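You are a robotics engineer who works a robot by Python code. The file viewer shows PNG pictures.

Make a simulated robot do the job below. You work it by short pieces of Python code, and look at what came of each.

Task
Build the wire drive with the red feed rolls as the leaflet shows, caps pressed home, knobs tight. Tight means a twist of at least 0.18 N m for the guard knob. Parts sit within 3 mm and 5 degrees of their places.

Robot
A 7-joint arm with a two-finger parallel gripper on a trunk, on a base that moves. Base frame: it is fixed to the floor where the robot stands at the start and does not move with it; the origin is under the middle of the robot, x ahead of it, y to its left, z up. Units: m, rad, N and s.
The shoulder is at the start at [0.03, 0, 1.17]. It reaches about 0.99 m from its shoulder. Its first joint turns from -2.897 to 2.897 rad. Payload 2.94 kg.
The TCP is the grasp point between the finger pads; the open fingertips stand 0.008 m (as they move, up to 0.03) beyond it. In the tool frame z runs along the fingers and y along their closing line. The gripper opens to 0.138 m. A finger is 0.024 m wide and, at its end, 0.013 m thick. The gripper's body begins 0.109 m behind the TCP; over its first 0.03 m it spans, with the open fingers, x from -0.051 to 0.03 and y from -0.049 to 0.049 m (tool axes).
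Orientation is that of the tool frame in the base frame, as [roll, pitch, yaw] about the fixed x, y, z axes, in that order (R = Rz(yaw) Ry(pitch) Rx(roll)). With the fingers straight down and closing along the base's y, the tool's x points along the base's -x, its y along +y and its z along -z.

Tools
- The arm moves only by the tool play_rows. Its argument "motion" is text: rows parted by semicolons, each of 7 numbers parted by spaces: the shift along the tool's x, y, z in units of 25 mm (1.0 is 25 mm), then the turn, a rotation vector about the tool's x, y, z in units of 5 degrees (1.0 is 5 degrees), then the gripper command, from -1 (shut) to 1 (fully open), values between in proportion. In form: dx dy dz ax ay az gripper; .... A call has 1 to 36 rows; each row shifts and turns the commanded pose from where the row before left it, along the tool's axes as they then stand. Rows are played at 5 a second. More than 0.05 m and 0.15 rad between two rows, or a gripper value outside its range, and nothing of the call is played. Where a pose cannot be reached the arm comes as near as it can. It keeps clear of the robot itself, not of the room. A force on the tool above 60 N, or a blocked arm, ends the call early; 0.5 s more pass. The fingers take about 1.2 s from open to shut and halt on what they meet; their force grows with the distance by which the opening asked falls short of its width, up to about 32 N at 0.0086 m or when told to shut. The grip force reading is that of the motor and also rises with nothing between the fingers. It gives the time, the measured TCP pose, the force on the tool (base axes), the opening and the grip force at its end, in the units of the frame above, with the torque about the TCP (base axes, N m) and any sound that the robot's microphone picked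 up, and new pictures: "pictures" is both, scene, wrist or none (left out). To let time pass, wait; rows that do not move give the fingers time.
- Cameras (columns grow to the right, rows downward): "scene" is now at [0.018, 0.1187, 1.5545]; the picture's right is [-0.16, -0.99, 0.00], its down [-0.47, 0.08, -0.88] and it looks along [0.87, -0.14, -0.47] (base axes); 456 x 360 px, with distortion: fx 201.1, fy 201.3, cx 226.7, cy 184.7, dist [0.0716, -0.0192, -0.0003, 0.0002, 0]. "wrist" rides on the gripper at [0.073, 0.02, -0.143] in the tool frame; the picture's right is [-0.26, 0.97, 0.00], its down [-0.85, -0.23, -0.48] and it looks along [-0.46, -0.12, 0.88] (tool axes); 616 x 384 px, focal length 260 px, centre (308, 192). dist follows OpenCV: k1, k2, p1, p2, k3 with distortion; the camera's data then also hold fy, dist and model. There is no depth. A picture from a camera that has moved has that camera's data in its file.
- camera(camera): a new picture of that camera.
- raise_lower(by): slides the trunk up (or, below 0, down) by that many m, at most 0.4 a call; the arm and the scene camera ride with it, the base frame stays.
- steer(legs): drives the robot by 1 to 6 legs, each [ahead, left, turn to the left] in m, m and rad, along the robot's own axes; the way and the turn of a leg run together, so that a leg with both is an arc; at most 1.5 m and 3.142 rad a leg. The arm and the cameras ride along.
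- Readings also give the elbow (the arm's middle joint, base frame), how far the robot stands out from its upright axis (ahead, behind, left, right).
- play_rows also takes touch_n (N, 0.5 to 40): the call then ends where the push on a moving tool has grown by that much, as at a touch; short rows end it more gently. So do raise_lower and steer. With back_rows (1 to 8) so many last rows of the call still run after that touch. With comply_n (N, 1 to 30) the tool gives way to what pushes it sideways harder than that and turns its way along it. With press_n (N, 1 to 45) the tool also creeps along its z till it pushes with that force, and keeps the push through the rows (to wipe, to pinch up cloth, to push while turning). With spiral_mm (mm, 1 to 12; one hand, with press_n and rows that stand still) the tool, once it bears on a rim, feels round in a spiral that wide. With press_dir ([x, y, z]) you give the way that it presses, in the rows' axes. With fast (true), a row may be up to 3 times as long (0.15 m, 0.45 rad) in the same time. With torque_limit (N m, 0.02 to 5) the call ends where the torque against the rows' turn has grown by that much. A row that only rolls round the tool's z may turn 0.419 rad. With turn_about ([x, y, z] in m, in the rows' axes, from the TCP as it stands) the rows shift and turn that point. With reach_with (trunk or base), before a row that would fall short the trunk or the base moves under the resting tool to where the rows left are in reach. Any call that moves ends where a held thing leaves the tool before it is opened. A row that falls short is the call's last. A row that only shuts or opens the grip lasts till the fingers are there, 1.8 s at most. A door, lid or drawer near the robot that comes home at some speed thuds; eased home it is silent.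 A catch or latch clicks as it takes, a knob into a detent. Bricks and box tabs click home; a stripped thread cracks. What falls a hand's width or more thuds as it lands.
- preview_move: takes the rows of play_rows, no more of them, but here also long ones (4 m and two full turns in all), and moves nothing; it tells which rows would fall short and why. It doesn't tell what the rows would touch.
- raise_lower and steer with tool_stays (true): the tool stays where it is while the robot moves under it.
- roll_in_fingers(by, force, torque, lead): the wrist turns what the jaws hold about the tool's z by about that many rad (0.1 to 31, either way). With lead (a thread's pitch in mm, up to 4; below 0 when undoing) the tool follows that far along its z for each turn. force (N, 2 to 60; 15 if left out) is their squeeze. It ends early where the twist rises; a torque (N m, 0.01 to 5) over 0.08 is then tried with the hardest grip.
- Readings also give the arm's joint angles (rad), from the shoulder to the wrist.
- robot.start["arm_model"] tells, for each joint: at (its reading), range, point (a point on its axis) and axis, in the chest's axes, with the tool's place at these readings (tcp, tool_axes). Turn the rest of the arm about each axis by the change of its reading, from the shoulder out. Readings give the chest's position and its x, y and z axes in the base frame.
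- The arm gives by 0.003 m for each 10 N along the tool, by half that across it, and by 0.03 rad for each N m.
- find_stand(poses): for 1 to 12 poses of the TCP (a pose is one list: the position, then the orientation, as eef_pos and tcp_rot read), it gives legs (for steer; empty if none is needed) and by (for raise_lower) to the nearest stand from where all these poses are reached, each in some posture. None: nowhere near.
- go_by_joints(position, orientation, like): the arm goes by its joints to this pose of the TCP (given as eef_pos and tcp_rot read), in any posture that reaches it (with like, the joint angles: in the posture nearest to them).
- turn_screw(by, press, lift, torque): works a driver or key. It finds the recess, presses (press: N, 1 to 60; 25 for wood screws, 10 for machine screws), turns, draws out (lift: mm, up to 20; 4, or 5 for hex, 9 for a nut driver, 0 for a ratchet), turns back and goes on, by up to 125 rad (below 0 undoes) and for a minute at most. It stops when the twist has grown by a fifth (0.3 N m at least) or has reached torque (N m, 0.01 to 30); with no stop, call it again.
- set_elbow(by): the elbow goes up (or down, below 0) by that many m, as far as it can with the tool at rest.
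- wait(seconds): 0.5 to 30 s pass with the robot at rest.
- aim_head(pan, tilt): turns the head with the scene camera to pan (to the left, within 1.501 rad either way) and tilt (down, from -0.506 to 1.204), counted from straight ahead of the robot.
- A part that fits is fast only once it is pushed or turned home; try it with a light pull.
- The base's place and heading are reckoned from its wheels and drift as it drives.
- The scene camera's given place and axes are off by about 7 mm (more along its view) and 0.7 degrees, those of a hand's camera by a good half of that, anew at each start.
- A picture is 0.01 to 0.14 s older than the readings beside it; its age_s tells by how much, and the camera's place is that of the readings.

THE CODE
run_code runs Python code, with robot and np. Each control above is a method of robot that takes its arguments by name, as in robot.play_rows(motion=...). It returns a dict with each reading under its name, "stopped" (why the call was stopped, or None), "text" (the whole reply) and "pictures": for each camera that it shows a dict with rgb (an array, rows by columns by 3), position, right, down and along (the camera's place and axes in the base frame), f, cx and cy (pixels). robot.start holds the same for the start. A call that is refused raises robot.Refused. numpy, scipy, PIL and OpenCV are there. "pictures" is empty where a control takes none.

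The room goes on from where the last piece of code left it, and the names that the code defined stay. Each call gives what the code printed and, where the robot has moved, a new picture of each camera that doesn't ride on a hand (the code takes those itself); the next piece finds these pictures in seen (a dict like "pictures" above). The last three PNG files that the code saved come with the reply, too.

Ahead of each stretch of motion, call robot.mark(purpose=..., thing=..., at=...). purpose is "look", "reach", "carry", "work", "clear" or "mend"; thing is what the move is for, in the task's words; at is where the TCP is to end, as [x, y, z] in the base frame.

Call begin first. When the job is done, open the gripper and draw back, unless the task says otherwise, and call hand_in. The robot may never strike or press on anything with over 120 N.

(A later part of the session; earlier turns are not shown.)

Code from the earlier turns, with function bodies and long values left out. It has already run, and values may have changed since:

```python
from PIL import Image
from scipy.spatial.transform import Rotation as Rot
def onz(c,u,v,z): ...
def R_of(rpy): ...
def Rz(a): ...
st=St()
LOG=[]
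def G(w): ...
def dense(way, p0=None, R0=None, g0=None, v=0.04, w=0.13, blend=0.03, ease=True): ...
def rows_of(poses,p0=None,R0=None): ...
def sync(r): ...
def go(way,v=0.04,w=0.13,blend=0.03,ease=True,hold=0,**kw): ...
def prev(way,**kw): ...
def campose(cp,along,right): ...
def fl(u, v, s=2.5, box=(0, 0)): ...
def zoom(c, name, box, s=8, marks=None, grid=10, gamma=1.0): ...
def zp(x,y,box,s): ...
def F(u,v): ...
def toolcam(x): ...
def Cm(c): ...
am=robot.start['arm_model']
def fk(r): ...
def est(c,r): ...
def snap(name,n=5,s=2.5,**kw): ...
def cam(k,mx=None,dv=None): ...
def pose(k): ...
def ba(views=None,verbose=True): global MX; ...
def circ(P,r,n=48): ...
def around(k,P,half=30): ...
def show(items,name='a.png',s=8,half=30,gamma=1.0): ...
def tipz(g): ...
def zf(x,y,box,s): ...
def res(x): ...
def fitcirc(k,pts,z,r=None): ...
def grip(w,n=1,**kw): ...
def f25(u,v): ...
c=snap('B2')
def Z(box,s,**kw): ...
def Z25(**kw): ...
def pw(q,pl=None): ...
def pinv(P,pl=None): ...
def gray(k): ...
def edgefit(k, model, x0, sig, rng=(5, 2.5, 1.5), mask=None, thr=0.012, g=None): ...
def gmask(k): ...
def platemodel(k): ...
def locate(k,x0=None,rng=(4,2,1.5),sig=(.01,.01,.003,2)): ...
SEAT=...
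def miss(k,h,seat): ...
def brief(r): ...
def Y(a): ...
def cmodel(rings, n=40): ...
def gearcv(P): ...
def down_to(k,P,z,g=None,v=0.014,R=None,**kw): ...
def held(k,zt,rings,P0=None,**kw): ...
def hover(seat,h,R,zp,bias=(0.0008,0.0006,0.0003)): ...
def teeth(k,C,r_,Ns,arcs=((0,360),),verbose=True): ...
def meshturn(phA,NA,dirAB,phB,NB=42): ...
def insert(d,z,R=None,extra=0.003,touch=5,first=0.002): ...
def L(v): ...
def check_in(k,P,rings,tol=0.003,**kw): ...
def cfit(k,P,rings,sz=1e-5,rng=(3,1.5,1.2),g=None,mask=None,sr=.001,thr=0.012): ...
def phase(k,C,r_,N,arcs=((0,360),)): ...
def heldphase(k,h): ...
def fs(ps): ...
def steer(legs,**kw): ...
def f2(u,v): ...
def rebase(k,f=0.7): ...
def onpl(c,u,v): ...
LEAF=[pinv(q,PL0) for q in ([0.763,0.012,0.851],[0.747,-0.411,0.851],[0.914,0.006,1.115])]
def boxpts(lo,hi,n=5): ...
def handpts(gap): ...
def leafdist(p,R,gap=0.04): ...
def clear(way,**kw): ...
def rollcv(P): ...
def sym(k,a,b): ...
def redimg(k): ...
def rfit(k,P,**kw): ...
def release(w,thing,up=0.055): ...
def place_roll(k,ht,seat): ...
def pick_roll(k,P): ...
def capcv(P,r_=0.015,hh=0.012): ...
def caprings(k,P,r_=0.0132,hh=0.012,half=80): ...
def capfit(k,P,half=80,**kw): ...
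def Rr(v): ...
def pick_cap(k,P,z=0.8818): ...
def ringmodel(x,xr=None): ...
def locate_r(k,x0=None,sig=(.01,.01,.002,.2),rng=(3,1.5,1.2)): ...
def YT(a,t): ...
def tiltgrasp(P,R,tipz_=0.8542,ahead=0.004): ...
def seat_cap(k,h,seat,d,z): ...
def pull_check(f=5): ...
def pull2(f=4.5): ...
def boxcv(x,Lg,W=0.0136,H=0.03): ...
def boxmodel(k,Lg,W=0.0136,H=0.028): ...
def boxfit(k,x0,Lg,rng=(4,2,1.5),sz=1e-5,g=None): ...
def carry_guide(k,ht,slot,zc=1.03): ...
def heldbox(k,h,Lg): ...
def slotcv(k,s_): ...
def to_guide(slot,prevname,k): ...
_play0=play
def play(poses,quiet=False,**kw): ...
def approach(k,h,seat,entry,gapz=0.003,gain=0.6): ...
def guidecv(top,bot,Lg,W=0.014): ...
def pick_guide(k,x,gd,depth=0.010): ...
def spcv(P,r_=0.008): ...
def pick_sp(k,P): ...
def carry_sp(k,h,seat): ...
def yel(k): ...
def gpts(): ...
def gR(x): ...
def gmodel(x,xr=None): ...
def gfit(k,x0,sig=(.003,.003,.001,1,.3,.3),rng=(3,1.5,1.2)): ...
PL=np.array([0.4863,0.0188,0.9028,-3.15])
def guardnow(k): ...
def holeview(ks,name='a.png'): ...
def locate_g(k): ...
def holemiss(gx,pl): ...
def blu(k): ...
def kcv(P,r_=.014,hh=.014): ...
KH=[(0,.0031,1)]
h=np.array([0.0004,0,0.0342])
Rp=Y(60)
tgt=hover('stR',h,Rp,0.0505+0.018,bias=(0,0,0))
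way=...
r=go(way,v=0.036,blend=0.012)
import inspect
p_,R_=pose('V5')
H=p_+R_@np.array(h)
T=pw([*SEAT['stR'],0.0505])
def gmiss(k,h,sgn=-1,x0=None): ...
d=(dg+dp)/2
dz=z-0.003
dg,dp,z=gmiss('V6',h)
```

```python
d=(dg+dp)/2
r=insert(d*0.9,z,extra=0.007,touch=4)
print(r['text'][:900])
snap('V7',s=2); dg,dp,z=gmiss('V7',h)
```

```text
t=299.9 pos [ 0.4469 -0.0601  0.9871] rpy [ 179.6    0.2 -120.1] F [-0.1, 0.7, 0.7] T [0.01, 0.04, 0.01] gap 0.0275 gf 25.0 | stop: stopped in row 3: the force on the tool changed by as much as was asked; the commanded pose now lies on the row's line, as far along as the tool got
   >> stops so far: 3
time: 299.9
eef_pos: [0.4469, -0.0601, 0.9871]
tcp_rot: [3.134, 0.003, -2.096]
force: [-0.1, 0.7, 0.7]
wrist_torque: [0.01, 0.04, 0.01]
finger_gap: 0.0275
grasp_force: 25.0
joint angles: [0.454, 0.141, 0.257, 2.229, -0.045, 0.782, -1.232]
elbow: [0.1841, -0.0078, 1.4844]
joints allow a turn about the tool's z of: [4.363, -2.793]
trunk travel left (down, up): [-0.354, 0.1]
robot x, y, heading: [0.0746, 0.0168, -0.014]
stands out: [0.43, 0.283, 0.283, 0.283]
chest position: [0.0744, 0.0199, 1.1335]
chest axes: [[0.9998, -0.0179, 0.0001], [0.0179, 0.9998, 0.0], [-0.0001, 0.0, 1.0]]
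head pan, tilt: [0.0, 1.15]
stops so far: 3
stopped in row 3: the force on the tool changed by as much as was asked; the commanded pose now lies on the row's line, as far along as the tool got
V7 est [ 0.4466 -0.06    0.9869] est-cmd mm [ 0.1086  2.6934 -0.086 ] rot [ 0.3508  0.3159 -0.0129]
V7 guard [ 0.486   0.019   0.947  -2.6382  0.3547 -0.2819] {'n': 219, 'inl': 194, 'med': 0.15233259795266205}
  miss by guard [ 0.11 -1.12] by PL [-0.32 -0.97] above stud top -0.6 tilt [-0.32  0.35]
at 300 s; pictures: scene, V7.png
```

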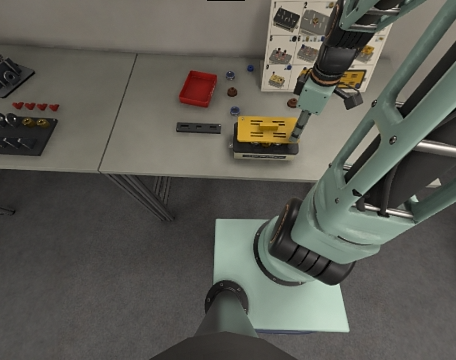

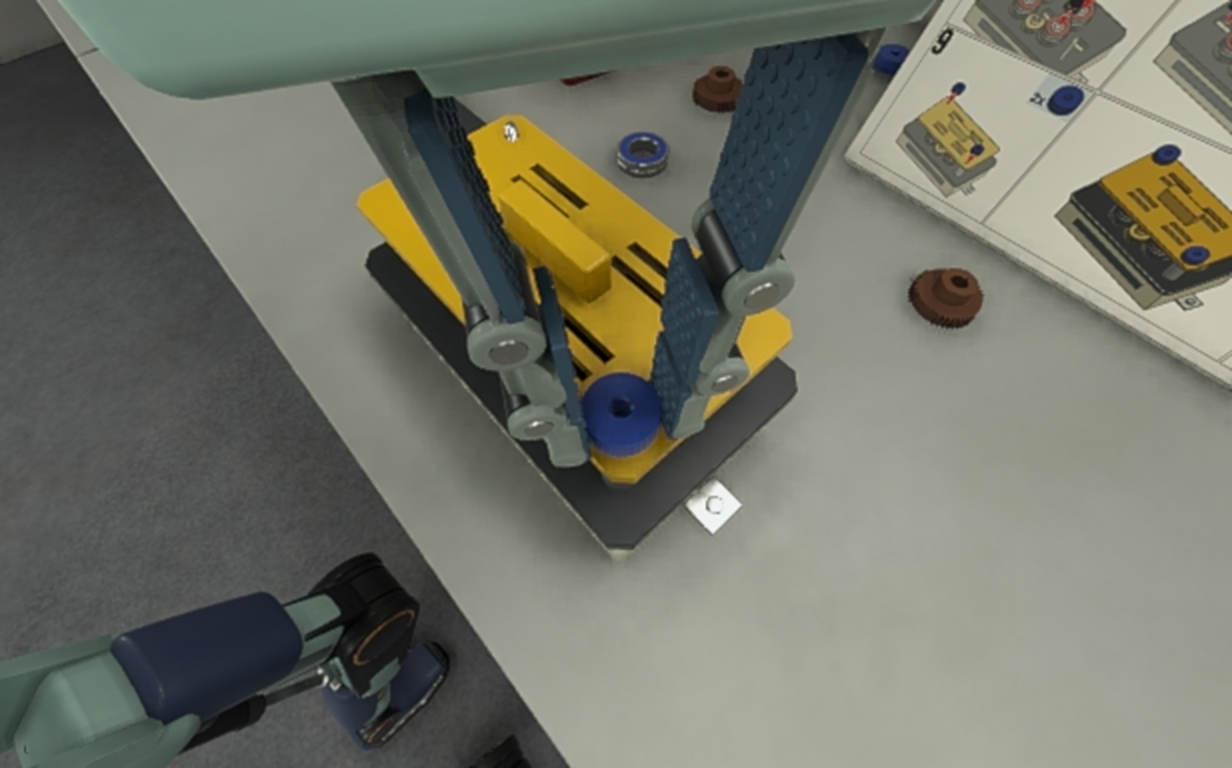

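```python
ims=[zoom(k,None,(275,170,350,250),8,gamma=0.6) for k in ('V5','V6','V7')]
o=Image.new('RGB',(sum(i.width for i in ims),ims[0].height)); x=0
for i in ims: o.paste(i,(x,0)); x+=i.width
o.save('a.png')
for k in ('V6','V7'):
    held(k,0.0197,KH)
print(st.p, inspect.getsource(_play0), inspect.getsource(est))
```

```text
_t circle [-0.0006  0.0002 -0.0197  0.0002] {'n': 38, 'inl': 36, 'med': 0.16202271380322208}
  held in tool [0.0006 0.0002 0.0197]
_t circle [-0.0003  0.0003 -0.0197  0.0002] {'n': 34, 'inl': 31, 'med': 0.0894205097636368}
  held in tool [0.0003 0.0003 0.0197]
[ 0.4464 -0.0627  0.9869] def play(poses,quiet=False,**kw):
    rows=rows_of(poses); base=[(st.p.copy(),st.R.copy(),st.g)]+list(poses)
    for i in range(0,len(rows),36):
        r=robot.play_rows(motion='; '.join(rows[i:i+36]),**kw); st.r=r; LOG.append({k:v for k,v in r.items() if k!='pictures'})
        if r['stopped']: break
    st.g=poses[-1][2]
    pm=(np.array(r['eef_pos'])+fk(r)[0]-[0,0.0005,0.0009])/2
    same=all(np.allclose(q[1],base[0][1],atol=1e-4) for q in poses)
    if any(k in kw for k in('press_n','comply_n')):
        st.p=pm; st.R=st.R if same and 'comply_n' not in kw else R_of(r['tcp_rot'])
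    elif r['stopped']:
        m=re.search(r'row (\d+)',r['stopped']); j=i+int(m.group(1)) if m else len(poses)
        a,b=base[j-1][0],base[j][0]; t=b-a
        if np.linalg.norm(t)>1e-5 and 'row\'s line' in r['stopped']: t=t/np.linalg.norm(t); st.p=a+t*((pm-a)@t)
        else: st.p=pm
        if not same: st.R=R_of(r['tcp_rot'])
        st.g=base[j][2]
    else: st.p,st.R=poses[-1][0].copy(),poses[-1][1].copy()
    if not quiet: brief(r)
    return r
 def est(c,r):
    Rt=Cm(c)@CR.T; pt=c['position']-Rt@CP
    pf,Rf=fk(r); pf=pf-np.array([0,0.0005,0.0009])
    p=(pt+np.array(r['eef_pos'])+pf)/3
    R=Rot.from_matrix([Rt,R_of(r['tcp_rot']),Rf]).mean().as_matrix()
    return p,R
at 300 s; pictures: a.png
```

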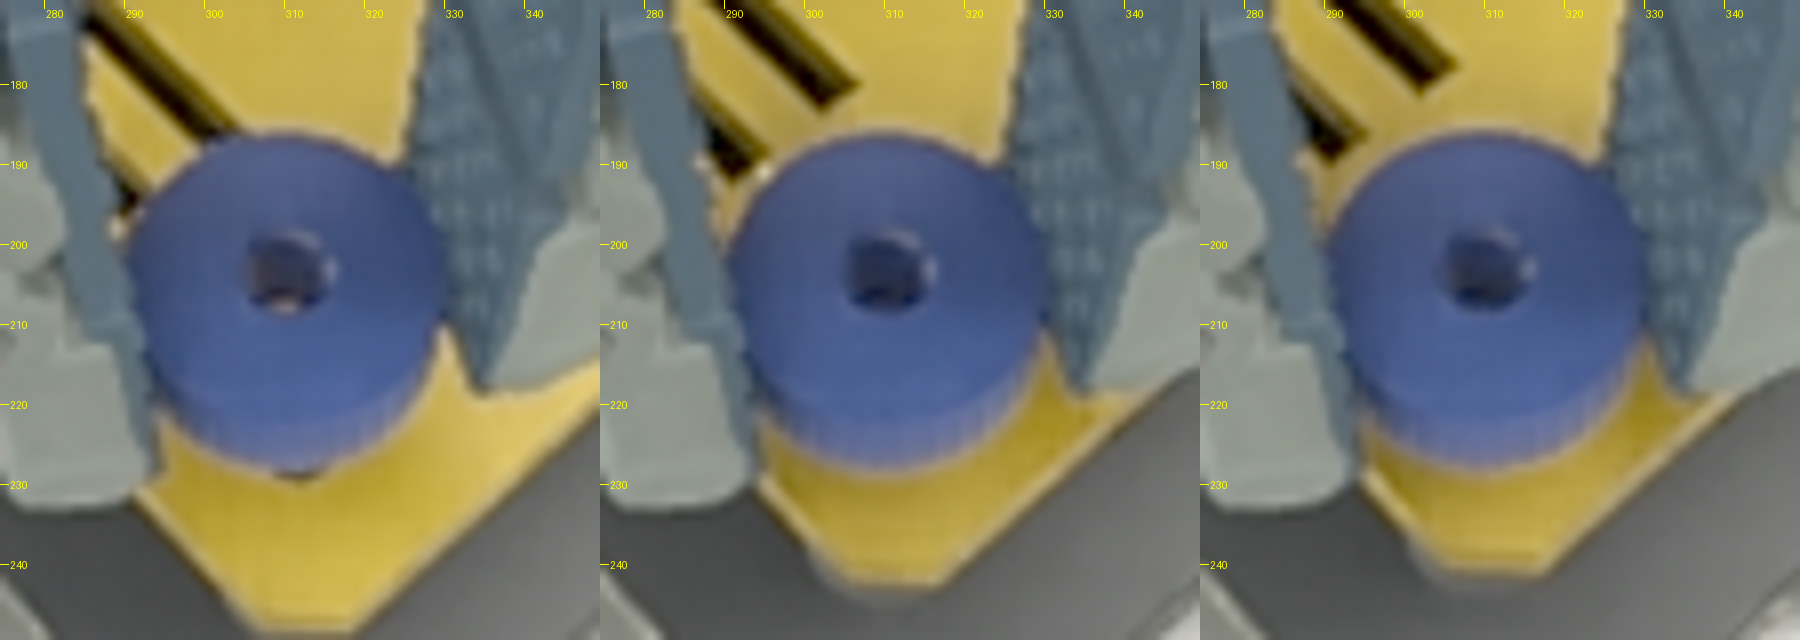

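```python
robot.mark(purpose='work',thing='guard knob',at=L(st.p-[0,0,0.006]))
p0=np.array(st.r['eef_pos']); 
ps=[(st.p.copy(),st.R.copy(),st.g)]+[(st.p.copy(),st.R@Rz(a),st.g) for a in np.cumsum([12,20,23,23,23,23,23,23,23,20,12])]
r=play(ps,press_n=4,torque_limit=0.22)
print(r['text'][:1100]); print(np.array(r['eef_pos'])-p0)
snap('V8',s=2)
```

```text
t=302.9 pos [ 0.4465 -0.0591  0.985 ] rpy [-179.9    0.    14.6] F [-2.1, 3.8, 2.3] T [-0.02, 0.0, 0.0] gap 0.0275 gf 25.0 | stop: None
   >> stops so far: 3
time: 302.9
eef_pos: [0.4465, -0.0591, 0.985]
tcp_rot: [-3.139, 0.0, 0.255]
force: [-2.1, 3.8, 2.3]
wrist_torque: [-0.02, 0.0, 0.0]
finger_gap: 0.0275
grasp_force: 25.0
joint angles: [0.049, 0.14, -0.175, 2.236, 0.038, 0.77, 2.618]
elbow: [0.1893, 0.0089, 1.4837]
joints allow a turn about the tool's z of: [0.349, -5.76]
trunk travel left (down, up): [-0.354, 0.1]
robot x, y, heading: [0.0746, 0.0169, -0.014]
stands out: [0.471, 0.283, 0.283, 0.283]
chest position: [0.074, 0.0203, 1.1334]
chest axes: [[0.9998, -0.0178, 0.0004], [0.0178, 0.9998, -0.0004], [-0.0004, 0.0004, 1.0]]
head pan, tilt: [0.0, 1.15]
stops so far: 3
[-0.0004  0.001  -0.0021]
V8 est [ 0.4457 -0.0602  0.9845] est-cmd mm [-0.2469 -0.3556 -0.2199] rot [-0.0313  0.012   0.0636]
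at 303 s; pictures: scene, V8.png
```

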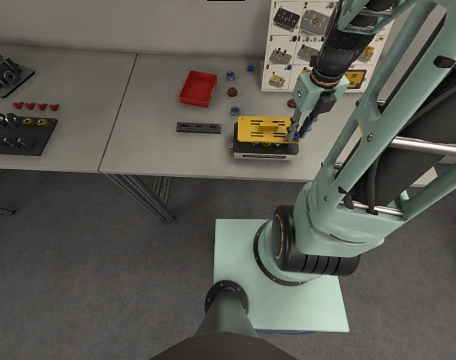

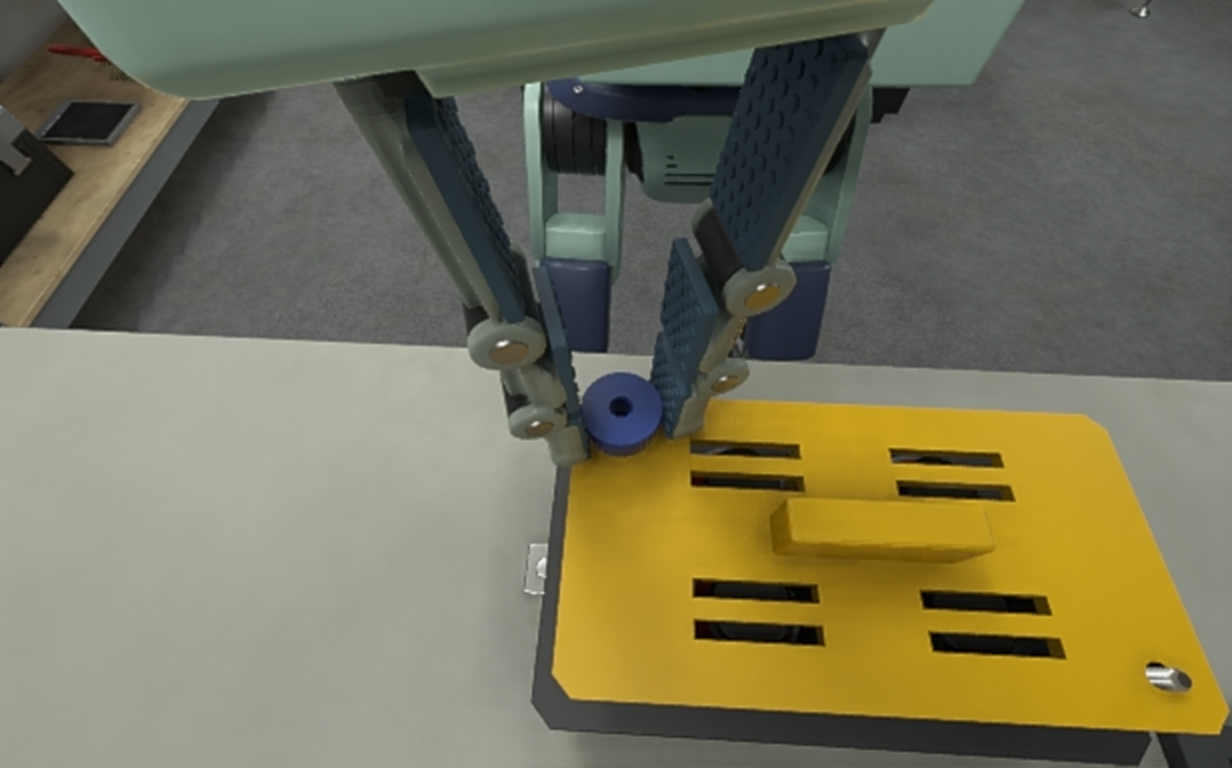

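```python
def sync(r):
    st.r=r; LOG.append({k:v for k,v in r.items() if k!='pictures'})
    st.p=(np.array(r['eef_pos'])+fk(r)[0]-[0,0.0005,0.0009])/2; st.R=R_of(r['tcp_rot']); st.g=G(r['finger_gap'])
r=robot.roll_in_fingers(by=15,force=20,torque=0.26,lead=2.0)
sync(r); print(r['text'])
snap('V9',s=2)
```

```text
time: 356.2
eef_pos: [0.4455, -0.0587, 0.9825]
tcp_rot: [3.125, 0.0, 0.952]
force: [0.2, -0.7, 0.5]
mean force: [0.08, 0.17, 0.03]
wrist_torque: [0.01, -0.01, -0.02]
finger_gap: 0.0414
grasp_force: 0.0
joint angles: [-0.028, 0.134, -0.244, 2.255, 0.038, 0.742, 1.929]
elbow: [0.1874, 0.0115, 1.4875]
trunk travel left (down, up): [-0.354, 0.1]
robot x, y, heading: [0.0746, 0.0168, -0.014]
stands out: [0.45, 0.283, 0.283, 0.283]
chest position: [0.0744, 0.0199, 1.1334]
chest axes: [[0.9998, -0.0179, 0.0], [0.0179, 0.9998, 0.0], [0.0, 0.0, 1.0]]
head pan, tilt: [0.0, 1.15]
stops so far: 3
fingers rolled: 14.992
strokes: 6
V9 est [ 0.4453 -0.0592  0.9822] est-cmd mm [-0.1168 -0.1435 -0.0506] rot [0.0013 0.0148 0.054 ]
at 356 s; pictures: scene, V9.png
```

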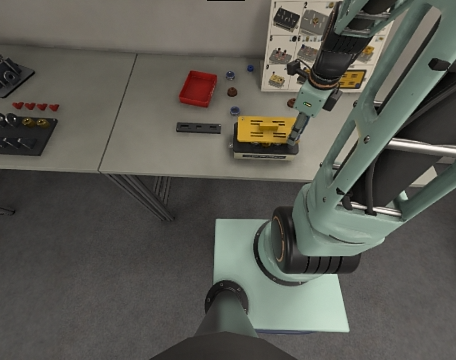

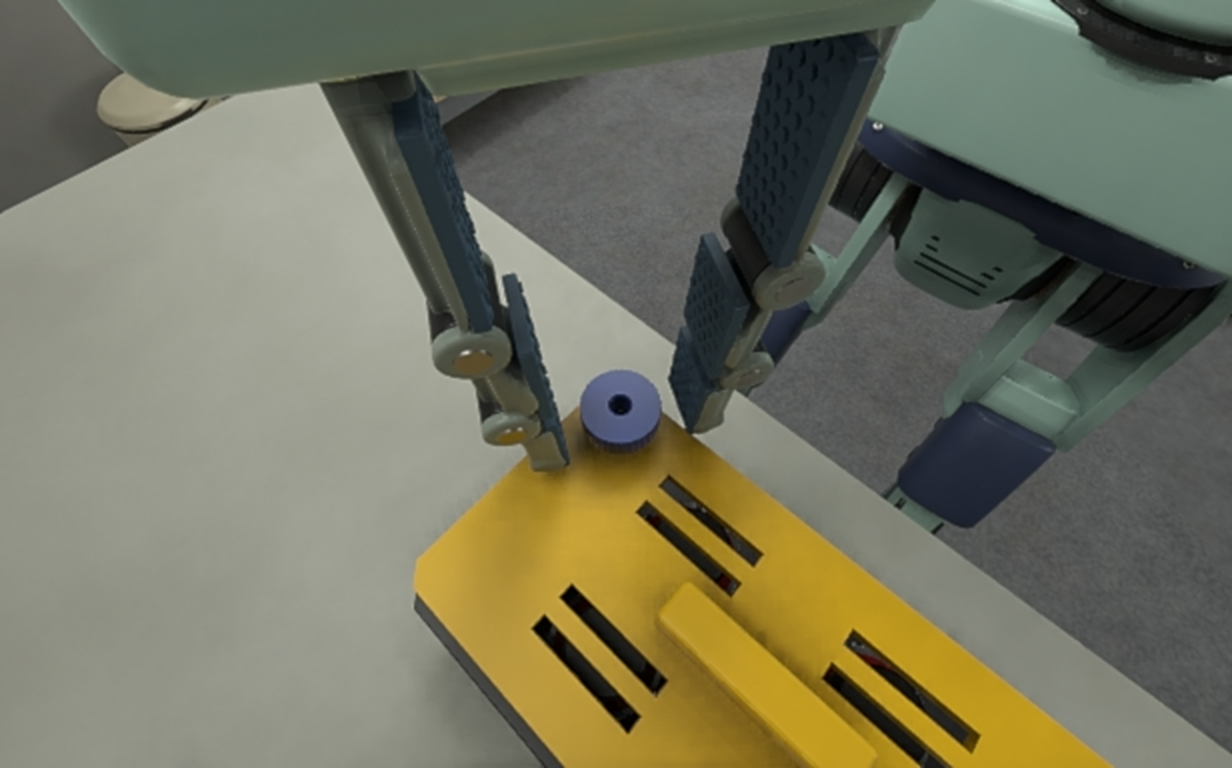

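```python
x0=[PL[0],PL[1],PL[2]+0.0444,PL[3],0,0]
def ghole(k,zt,x=None):
    x=gfit(k,x0) if x is None else x
    p_,R_=pose(k); P=p_+R_@np.array([0.0004,0,zt]); 
    q=cfit(k,P,KH); qg=gR(x).T@(q-x[:3]); print('   in guard',qg*1000); return x,q,qg
for k,zt in (('V7',0.0195),('V8',0.0194),('V9',0.0194),('V9',0.018)):
    ghole(k,zt)
ims=[zoom(k,None,(275,170,350,250),8,gamma=0.6) for k in ('V8','V9')]
o=Image.new('RGB',(sum(i.width for i in ims),ims[0].height)); x=0
for i in ims: o.paste(i,(x,0)); x+=i.width
o.save('a.png')
```

```text
V7 guard [ 0.486   0.019   0.947  -2.6382  0.3547 -0.2819] {'n': 219, 'inl': 194, 'med': 0.15233259795266205}
V7 circle [ 0.4459 -0.0601  0.9674  0.0002] {'n': 36, 'inl': 30, 'med': 0.1453526778171879}
   in guard [-36.2903 -80.7468  20.9969]
V8 guard [ 0.4856  0.0193  0.9464 -3.0284 -0.4236  0.2801] {'n': 402, 'inl': 391, 'med': 0.18209074080837406}
V8 circle [ 0.4455 -0.0605  0.9651  0.0004] {'n': 40, 'inl': 40, 'med': 0.1851877117962875}
   in guard [-35.9759 -81.931   17.8994]
V9 guard [ 0.4848  0.0197  0.9466 -2.7831 -0.0573 -0.3861] {'n': 250, 'inl': 248, 'med': 0.13199077669638043}
V9 circle [ 0.445  -0.0603  0.9628  0.0007] {'n': 40, 'inl': 40, 'med': 0.05447429343839846}
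   in guard [-35.772  -81.8479  16.301 ]
V9 guard [ 0.4848  0.0197  0.9466 -2.7831 -0.0573 -0.3861] {'n': 250, 'inl': 248, 'med': 0.13199077669638043}
V9 circle [ 0.4455 -0.0598  0.9642  0.0006] {'n': 40, 'inl': 40, 'med': 0.05477755139619623}
   in guard [-35.2613 -81.3808  17.6979]
at 356 s; pictures: a.png
```

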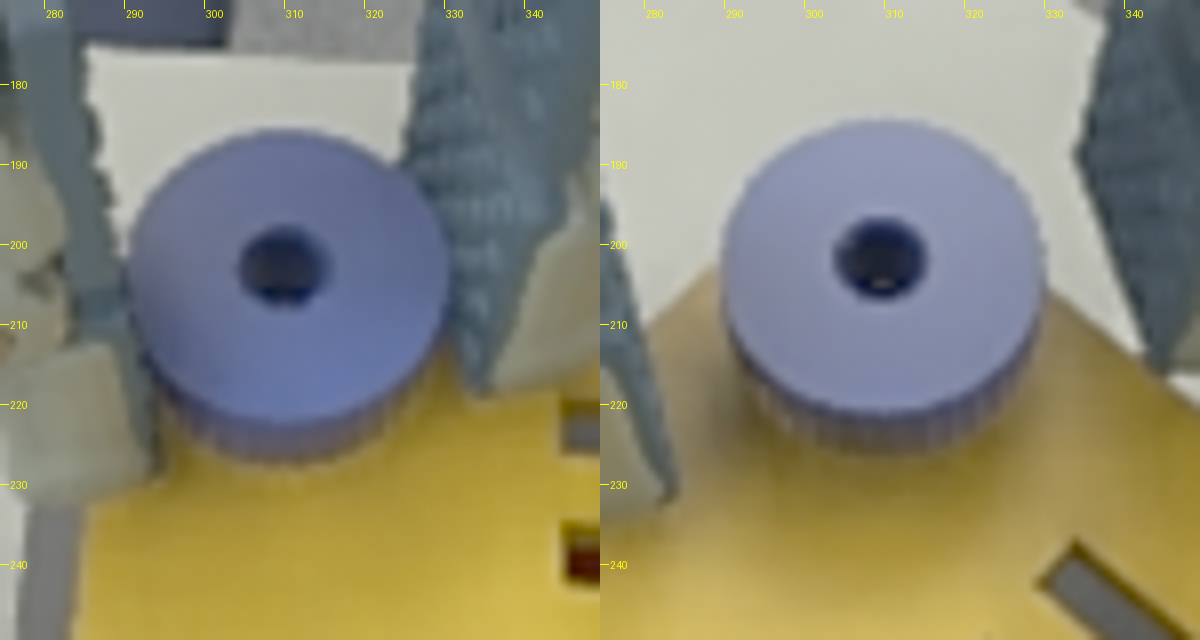

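```python
r=robot.roll_in_fingers(by=18,force=20,torque=0.26,lead=1.0)
sync(r); print(r['text'])
snap('V10',s=2)
ghole('V10',0.0194)
```

```text
time: 387.3
eef_pos: [0.4463, -0.0591, 0.9809]
tcp_rot: [3.14, 0.004, 1.38]
force: [0.2, 0.2, 0.5]
mean force: [-0.19, -0.13, 0.09]
wrist_torque: [-0.02, -0.01, 0.0]
finger_gap: 0.0411
grasp_force: 0.1
joint angles: [-0.009, 0.147, -0.229, 2.246, 0.04, 0.75, 1.497]
elbow: [0.1899, 0.0119, 1.4847]
trunk travel left (down, up): [-0.354, 0.1]
robot x, y, heading: [0.0746, 0.0168, -0.014]
stands out: [0.425, 0.283, 0.283, 0.283]
chest position: [0.0744, 0.0199, 1.1334]
chest axes: [[0.9998, -0.0179, 0.0], [0.0179, 0.9998, 0.0], [0.0, 0.0, 1.0]]
head pan, tilt: [0.0, 1.15]
stops so far: 3
fingers rolled: 6.126
strokes: 4
stopped: the twist at the wrist rose to the torque asked for
V10 est [ 0.4461 -0.0599  0.9805] est-cmd mm [ 0.2362 -0.0867  0.1747] rot [-0.0737 -0.0201  0.0463]
V10 guard [ 0.4858  0.0192  0.9467 -2.8387  0.2098 -0.2632] {'n': 196, 'inl': 193, 'med': 0.10515430309124196}
V10 circle [ 0.4458 -0.0602  0.9611  0.0001] {'n': 36, 'inl': 34, 'med': 0.13602327046503265}
   in guard [-35.9058 -81.2444  14.8469]
at 387 s; pictures: scene, V10.png
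```

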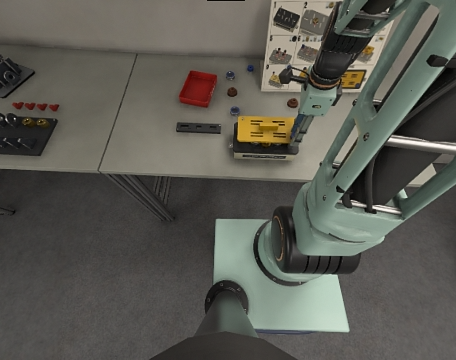

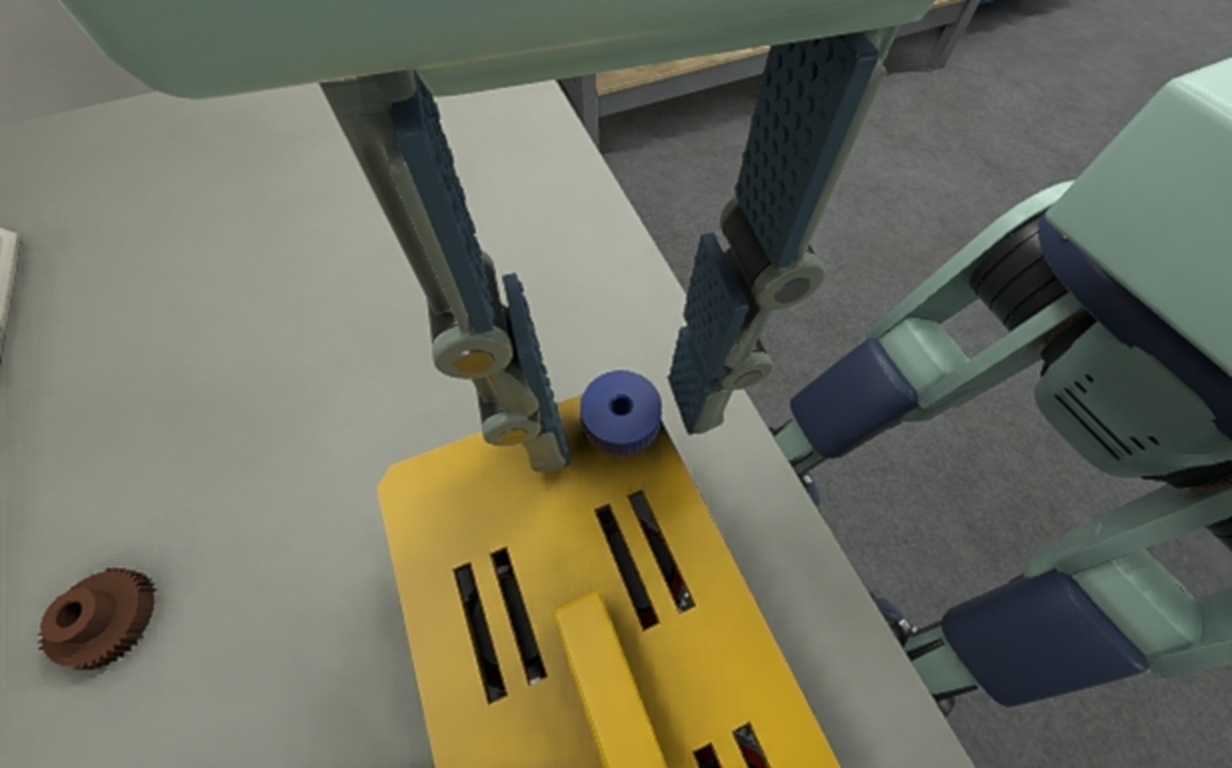

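```python
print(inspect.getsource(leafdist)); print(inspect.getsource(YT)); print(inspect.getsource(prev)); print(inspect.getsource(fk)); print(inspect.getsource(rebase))
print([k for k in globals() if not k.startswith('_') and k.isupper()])
K2=np.array([0.893,0.046,0.863])
show([(k,K2,[circ(K2,0.0135),circ(K2,0.003)]) for k in ('V5','V6','V7')],half=30,s=8)
```

```text
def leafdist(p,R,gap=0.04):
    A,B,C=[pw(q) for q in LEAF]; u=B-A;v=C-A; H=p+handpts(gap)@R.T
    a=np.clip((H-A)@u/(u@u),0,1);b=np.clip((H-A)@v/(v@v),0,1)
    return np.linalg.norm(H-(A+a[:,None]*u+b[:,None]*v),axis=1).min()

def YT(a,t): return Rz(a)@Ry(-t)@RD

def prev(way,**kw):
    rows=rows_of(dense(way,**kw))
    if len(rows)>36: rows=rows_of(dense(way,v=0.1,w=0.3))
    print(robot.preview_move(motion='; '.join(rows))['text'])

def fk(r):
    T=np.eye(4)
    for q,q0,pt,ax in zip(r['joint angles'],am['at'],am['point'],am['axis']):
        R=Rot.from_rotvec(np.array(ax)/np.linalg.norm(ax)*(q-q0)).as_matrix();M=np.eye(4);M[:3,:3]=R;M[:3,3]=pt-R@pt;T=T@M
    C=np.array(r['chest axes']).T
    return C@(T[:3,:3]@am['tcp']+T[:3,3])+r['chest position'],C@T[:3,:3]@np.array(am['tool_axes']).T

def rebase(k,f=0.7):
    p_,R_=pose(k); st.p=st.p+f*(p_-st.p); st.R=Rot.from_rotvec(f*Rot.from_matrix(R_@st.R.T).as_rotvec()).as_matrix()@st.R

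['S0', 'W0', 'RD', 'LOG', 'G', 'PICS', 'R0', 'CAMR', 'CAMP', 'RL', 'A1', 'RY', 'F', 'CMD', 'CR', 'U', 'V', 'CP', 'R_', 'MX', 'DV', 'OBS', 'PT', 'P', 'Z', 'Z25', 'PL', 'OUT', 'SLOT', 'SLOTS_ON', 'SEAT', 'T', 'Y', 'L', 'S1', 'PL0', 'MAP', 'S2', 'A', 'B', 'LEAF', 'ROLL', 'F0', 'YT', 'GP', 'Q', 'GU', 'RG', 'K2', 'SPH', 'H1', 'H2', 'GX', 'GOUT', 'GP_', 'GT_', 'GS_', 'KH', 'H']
at 387 s; pictures: a.png
```

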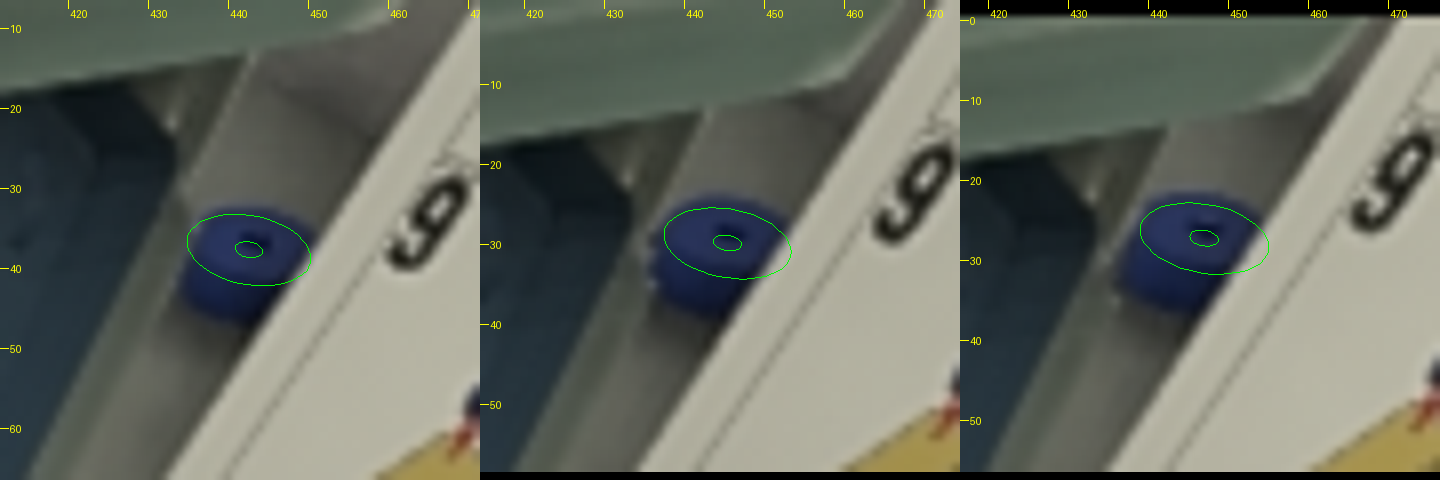

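```python
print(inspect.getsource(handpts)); print(LEAF,[pw(q) for q in LEAF]); print(am)
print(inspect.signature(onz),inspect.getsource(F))
print(onz(cam('V5'),F(443.3,36.6),0.863), onz(cam('V7'),F(447.3,26),0.863))
K2=np.array([0.896,0.046,0.863])
for yaw,lean in [(-90,15),(-90,20),(-80,20),(-70,20),(-70,25),(-60,25),(-60,28),(-50,28),(-55,30),(-45,30)]:
    R=YT(yaw,lean); p=tiltgrasp(K2,R,0.856)
    Hh=p+handpts(0.05)@R.T
    fs=robot.find_stand(poses=[L(p)+list(Rot.from_matrix(R).as_euler('xyz'))])
    print(yaw,lean,'leaf %.3f'%leafdist(p,R,0.05),'xmax %.3f'%Hh[:,0].max(),'zmin %.4f'%Hh[:,2].min(),{k:fs[k] for k in fs if k in('legs','by')})
c=robot.camera(camera='scene')['pictures']['scene']
Image.fromarray(c['rgb']).crop((170,0,400,190)).resize((230*6,190*6),Image.BICUBIC).save('a.png')
```

```text
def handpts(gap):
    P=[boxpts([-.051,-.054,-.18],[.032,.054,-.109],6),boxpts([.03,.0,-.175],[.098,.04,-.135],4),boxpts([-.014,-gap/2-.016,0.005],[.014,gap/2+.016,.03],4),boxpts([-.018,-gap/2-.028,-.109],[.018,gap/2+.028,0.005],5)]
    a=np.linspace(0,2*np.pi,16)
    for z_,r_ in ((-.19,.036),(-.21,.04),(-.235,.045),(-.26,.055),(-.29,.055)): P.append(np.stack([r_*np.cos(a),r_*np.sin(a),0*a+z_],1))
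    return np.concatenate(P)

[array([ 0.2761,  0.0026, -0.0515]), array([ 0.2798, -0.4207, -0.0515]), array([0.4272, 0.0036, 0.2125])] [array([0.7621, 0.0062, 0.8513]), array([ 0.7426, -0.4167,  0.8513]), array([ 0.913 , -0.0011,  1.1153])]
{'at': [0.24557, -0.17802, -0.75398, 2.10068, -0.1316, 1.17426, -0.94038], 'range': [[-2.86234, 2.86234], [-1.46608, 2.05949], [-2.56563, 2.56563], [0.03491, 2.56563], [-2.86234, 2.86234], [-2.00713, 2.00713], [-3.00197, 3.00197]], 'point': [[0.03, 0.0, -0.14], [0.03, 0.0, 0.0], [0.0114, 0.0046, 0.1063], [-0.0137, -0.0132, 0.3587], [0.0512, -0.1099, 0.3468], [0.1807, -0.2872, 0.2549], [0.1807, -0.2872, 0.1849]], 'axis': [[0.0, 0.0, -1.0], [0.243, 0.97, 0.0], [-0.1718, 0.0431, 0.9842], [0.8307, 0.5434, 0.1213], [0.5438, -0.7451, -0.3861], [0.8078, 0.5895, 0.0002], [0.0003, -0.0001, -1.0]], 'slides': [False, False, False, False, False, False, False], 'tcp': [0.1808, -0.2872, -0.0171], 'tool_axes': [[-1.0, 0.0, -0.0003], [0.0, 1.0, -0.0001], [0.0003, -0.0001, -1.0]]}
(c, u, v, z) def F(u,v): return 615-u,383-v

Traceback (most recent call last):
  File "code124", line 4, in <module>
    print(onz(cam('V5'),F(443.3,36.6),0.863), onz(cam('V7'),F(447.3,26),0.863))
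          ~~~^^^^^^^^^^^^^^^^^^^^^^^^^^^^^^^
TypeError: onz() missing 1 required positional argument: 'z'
at 387 s; pictures: none, as the robot has not moved
```

```python
print(onz(cam('V5'),*F(443.3,36.6),0.863), onz(cam('V7'),*F(447.3,26),0.863))
K2=np.array([0.896,0.046,0.863])
for yaw,lean in [(-90,15),(-90,20),(-80,20),(-70,20),(-70,25),(-60,25),(-60,28),(-50,28),(-55,30),(-45,30)]:
    R=YT(yaw,lean); p=tiltgrasp(K2,R,0.856)
    Hh=p+handpts(0.05)@R.T
    fs=robot.find_stand(poses=[L(p)+list(Rot.from_matrix(R).as_euler('xyz'))])
    print(yaw,lean,'leaf %.3f'%leafdist(p,R,0.05),'xmax %.3f'%Hh[:,0].max(),'zmin %.4f'%Hh[:,2].min(),'wrist',p-0.202*R[:,2],{k:fs[k] for k in fs if k in('legs','by')})
c=robot.camera(camera='scene')['pictures']['scene']
Image.fromarray(c['rgb']).crop((170,0,400,190)).resize((230*6,190*6),Image.BICUBIC).save('a.png')
```

```text
[0.8968 0.0469 0.863 ] [0.8967 0.0477 0.863 ]
-90 15 leaf 0.027 xmax 0.951 zmin 0.8521 wrist [0.896  0.102  1.0798] {'legs': [[0.3, 0.075, 0.0]], 'by': -0.3}
-90 20 leaf 0.040 xmax 0.951 zmin 0.8509 wrist [0.896  0.1212 1.0737] {'legs': [[0.3, 0.15, 0.0]], 'by': -0.3}
-80 20 leaf 0.031 xmax 0.950 zmin 0.8509 wrist [0.8829 0.1201 1.0737] {'legs': [[0.3, 0.075, 0.0]], 'by': -0.3}
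-70 20 leaf 0.021 xmax 0.950 zmin 0.8509 wrist [0.8703 0.1167 1.0737] {'legs': [[0.3, 0.0, 0.0]], 'by': -0.3}
-70 25 leaf 0.034 xmax 0.949 zmin 0.8498 wrist [0.8639 0.1343 1.066 ] {'legs': [[0.15, 0.15, 0.0]], 'by': 0.0}
-60 25 leaf 0.024 xmax 0.947 zmin 0.8498 wrist [0.849  0.1273 1.066 ] {'legs': [[0.15, 0.075, 0.0]], 'by': 0.0}
-60 28 leaf 0.031 xmax 0.946 zmin 0.8492 wrist [0.8436 0.1367 1.0606] {'legs': [[0.15, 0.075, 0.0]], 'by': 0.0}
-50 28 leaf 0.022 xmax 0.942 zmin 0.8492 wrist [0.8287 0.1263 1.0606] {'legs': [[0.15, 0.0, 0.0]], 'by': 0.0}
-55 30 leaf 0.031 xmax 0.944 zmin 0.8487 wrist [0.8318 0.1376 1.0567] {'legs': [[0.15, 0.075, 0.0]], 'by': 0.0}
-45 30 leaf 0.021 xmax 0.939 zmin 0.8487 wrist [0.8169 0.1251 1.0567] {'legs': [[0.15, 0.0, 0.0]], 'by': 0.0}
at 387 s; pictures: scene, a.png
```

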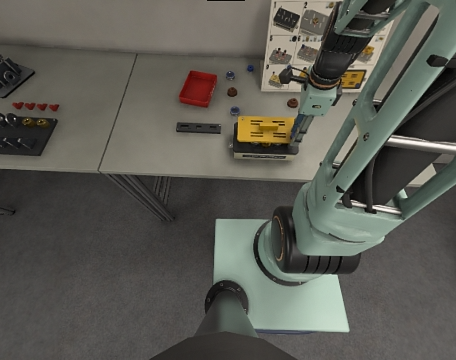

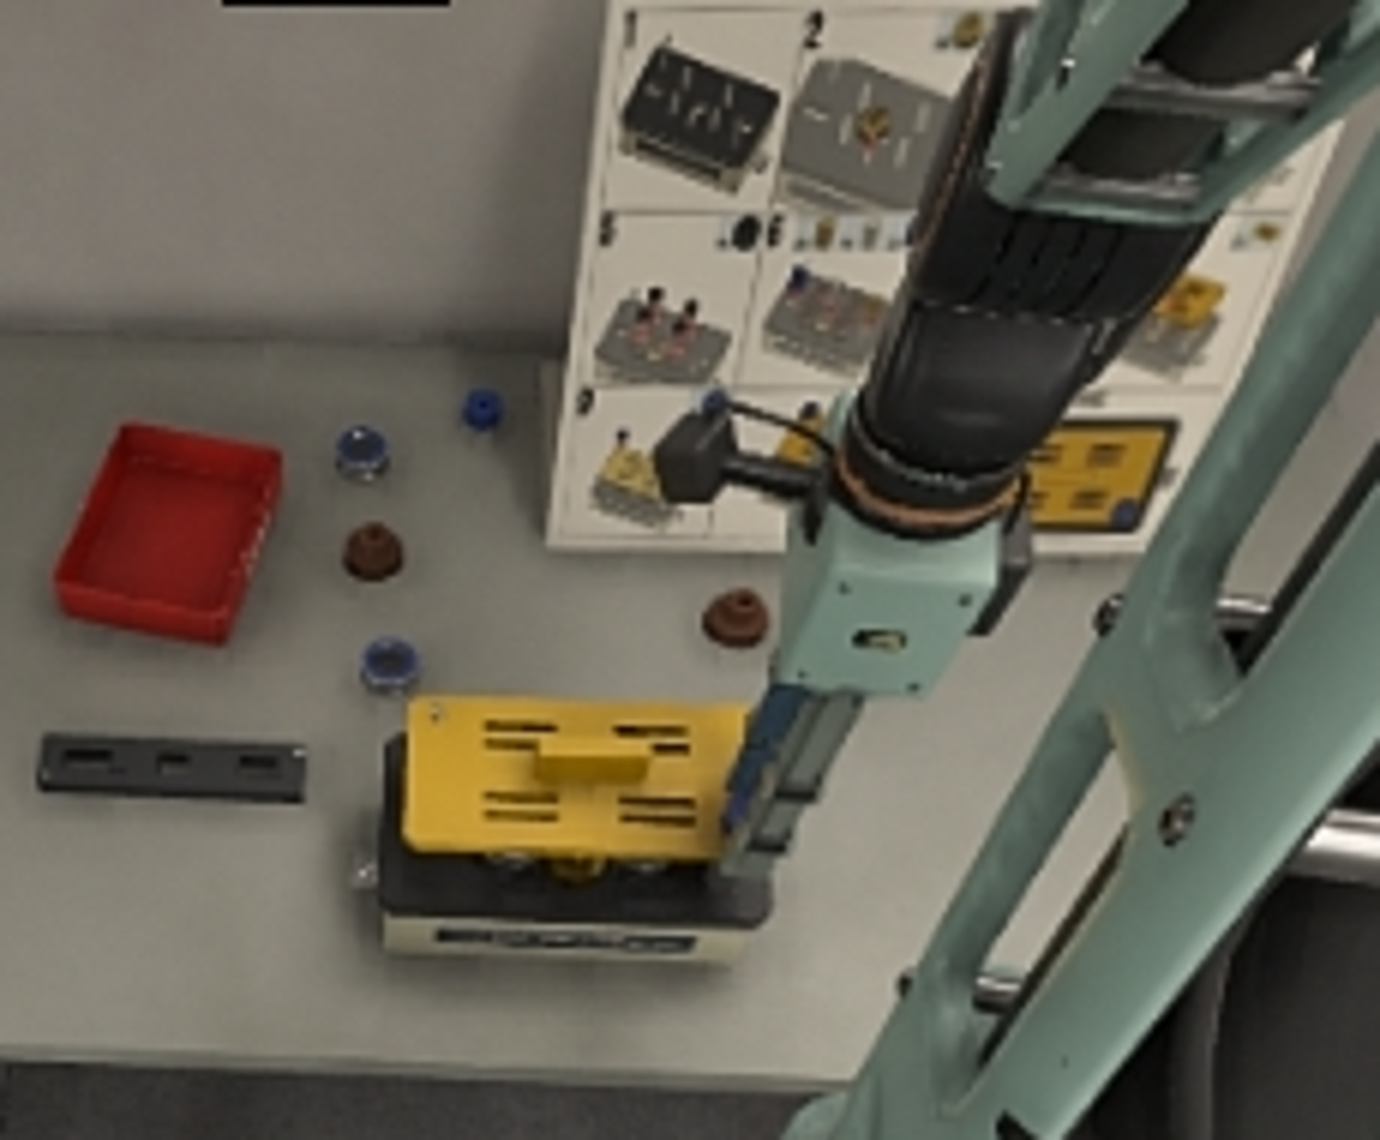

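```python
for r in LOG:
    if r.get('stopped') and 'body' in r['stopped']:
        b=np.array(r['robot x, y, heading']); R=R_of(r['tcp_rot']); w=np.array(r['eef_pos'])-0.272*R[:,2]; sh=np.array(r['chest position'])+[0.03,0,0]
        print(b,'wrist-sh',w-sh,'elbow-sh',np.array(r['elbow'])-sh,r['joint angles'])
print('---')
for r in LOG[::6]:
    R=R_of(r['tcp_rot']); w=np.array(r['eef_pos'])-0.272*R[:,2]; sh=np.array(r['chest position'])+[0.03,0,0]
    print(round(r['time']),r['robot x, y, heading'],'w',np.round(w-sh,3),round(np.linalg.norm(w-sh),3),'e',np.round(np.array(r['elbow'])-sh,3),r['joint angles'][3])
```

```text
[ 0.1866  0.1283 -0.018 ] wrist-sh [0.3172 0.0236 0.1672] elbow-sh [ 0.0231 -0.0014  0.3594] [-0.302, -0.026, -0.202, 2.272, -0.005, 0.892, 1.71]
[ 0.1866  0.1283 -0.018 ] wrist-sh [ 0.3079 -0.0022  0.161 ] elbow-sh [ 0.0174 -0.0047  0.3596] [-0.26, -0.045, -0.243, 2.318, -0.01, 0.864, 1.634]
---
4 [0.0014, 0.0022, 0.002] w [ 0.548 -0.187  0.09 ] 0.586 e [ 0.264 -0.051  0.243] 1.403
12 [0.0014, 0.0022, 0.002] w [ 0.427 -0.167 -0.007] 0.458 e [ 0.259 -0.005  0.254] 1.943
22 [0.0014, 0.0022, 0.002] w [0.631 0.028 0.028] 0.633 e [0.314 0.08  0.168] 1.164
33 [0.0014, 0.0022, 0.002] w [ 0.585 -0.229  0.029] 0.629 e [ 0.321 -0.036  0.16 ] 1.171
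43 [0.0014, 0.0022, 0.002] w [ 0.435 -0.013  0.048] 0.438 e [0.196 0.097 0.285] 2.012
57 [0.1637, -0.2245, -0.009] w [0.317 0.283 0.082] 0.433 e [0.092 0.152 0.318] 2.03
73 [0.1637, -0.2245, -0.009] w [0.321 0.212 0.082] 0.393 e [0.089 0.118 0.331] 2.169
84 [0.1637, -0.2245, -0.009] w [0.275 0.211 0.066] 0.352 e [0.06  0.131 0.333] 2.299
93 [0.1637, -0.2245, -0.009] w [ 0.269  0.503 -0.016] 0.57 e [0.103 0.281 0.202] 1.484
103 [0.1637, -0.2245, -0.009] w [ 0.475 -0.081 -0.017] 0.482 e [0.27  0.034 0.244] 1.859
115 [0.1636, -0.2245, -0.009] w [ 0.413 -0.284  0.024] 0.502 e [ 0.256 -0.064  0.25 ] 1.78
124 [0.1637, -0.2245, -0.009] w [0.314 0.209 0.047] 0.381 e [0.105 0.133 0.32 ] 2.206
135 [0.1637, -0.2245, -0.009] w [0.275 0.211 0.062] 0.352 e [0.071 0.118 0.332] 2.304
146 [0.1637, -0.2245, -0.009] w [ 0.623 -0.281 -0.028] 0.684 e [ 0.333 -0.106  0.074] 0.761
158 [0.1637, -0.2245, -0.009] w [0.226 0.214 0.046] 0.315 e [0.079 0.085 0.336] 2.416
168 [0.1866, 0.1283, -0.018] w [ 0.618  0.027 -0.027] 0.619 e [0.324 0.019 0.165] 1.237
181 [0.1866, 0.1283, -0.018] w [ 0.224 -0.136  0.082] 0.274 e [ 0.034 -0.025  0.361] 2.543
193 [0.1866, 0.1283, -0.018] w [ 0.25  -0.074  0.101] 0.28 e [ 0.021 -0.017  0.359] 2.525
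202 [0.1866, 0.1283, -0.018] w [ 0.25  -0.075  0.094] 0.277 e [ 0.031 -0.011  0.362] 2.534
213 [0.1865, 0.1283, -0.018] w [ 0.268 -0.192  0.119] 0.35 e [ 0.075 -0.013  0.351] 2.307
221 [0.1866, 0.1283, -0.018] w [0.353 0.129 0.049] 0.379 e [0.131 0.096 0.325] 2.215
233 [0.0746, 0.0168, -0.014] w [ 0.394 -0.002  0.095] 0.405 e [0.139 0.02  0.334] 2.131
242 [0.0746, 0.0168, -0.014] w [0.389 0.078 0.117] 0.414 e [0.12  0.041 0.342] 2.1
251 [0.0746, 0.0168, -0.014] w [ 0.385 -0.275  0.039] 0.475 e [ 0.213 -0.086  0.281] 1.881
264 [0.0746, 0.0168, -0.014] w [ 0.269 -0.53   0.04 ] 0.595 e [ 0.189 -0.228  0.204] 1.36
278 [0.0746, 0.0168, -0.014] w [ 0.386 -0.426  0.075] 0.579 e [ 0.217 -0.164  0.24 ] 1.447
288 [0.0746, 0.0168, -0.014] w [ 0.383 -0.001  0.12 ] 0.401 e [0.113 0.012 0.345] 2.143
298 [0.0747, 0.0168, -0.014] w [ 0.344 -0.08   0.145] 0.381 e [ 0.064 -0.024  0.353] 2.211
at 387 s; pictures: none, as the robot has not moved
```

```python
K2=np.array([0.8965,0.047,0.863]); RK=YT(-65,25); PG=tiltgrasp(K2,RK,0.856)
p0=st.p.copy()
robot.mark(purpose='clear',thing='guard knob',at=L(p0+[0,0,0.05]))
way=[(p0+[0,0,0.05],None,G(0.046)),(np.array([0.61,0.01,1.04]),RK,G(0.046))]
clear(way); prev(way)
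```

```text
leaflet clearance min 0.175 end 0.175
every row is in reach
at 387 s; pictures: scene
```

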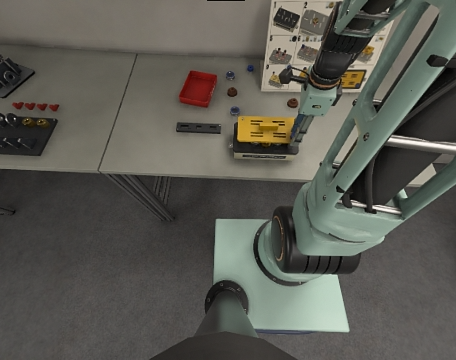

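```python
go([(p0+[0,0,0.03],None,G(0.046))],v=0.015,blend=0,ease=False,quiet=True) if False else None
robot.mark(purpose='reach',thing='second guard knob',at=L(PG))
go(way,v=0.03,blend=0.02)
r=steer([[0.056,0.103,0.0]])
snap('X1',s=2)
print(st.p)
```

```text
t=389.5 pos [0.6115 0.0103 1.0407] rpy [-179.9   24.9  115.2] F [0.1, -0.2, 0.1] T [-0.02, 0.0, 0.02] gap 0.0452 gf 0.0 | stop: None
   >> stops so far: 3
t=391.3 pos [0.668  0.111  1.0398] rpy [-179.9   25.2  114.9] F [0.8, -0.7, 0.6] T [0.01, -0.01, 0.0] gap 0.0452 gf 0.1 | stop: None
   >> stops so far: 3
[0.1364, 0.1229, -0.018] [0.1326, 0.1226, 1.1332] [[0.9998, -0.021, -0.0002], [0.021, 0.9998, 0.0], [0.0002, 0.0, 1.0]]
X1 est [0.6686 0.11   1.0395] est-cmd mm [ 0.5177 -0.7102  0.1681] rot [-0.2839 -0.0162  0.1212]
[0.6681 0.1107 1.0394]
at 391 s; pictures: scene, X1.png
```

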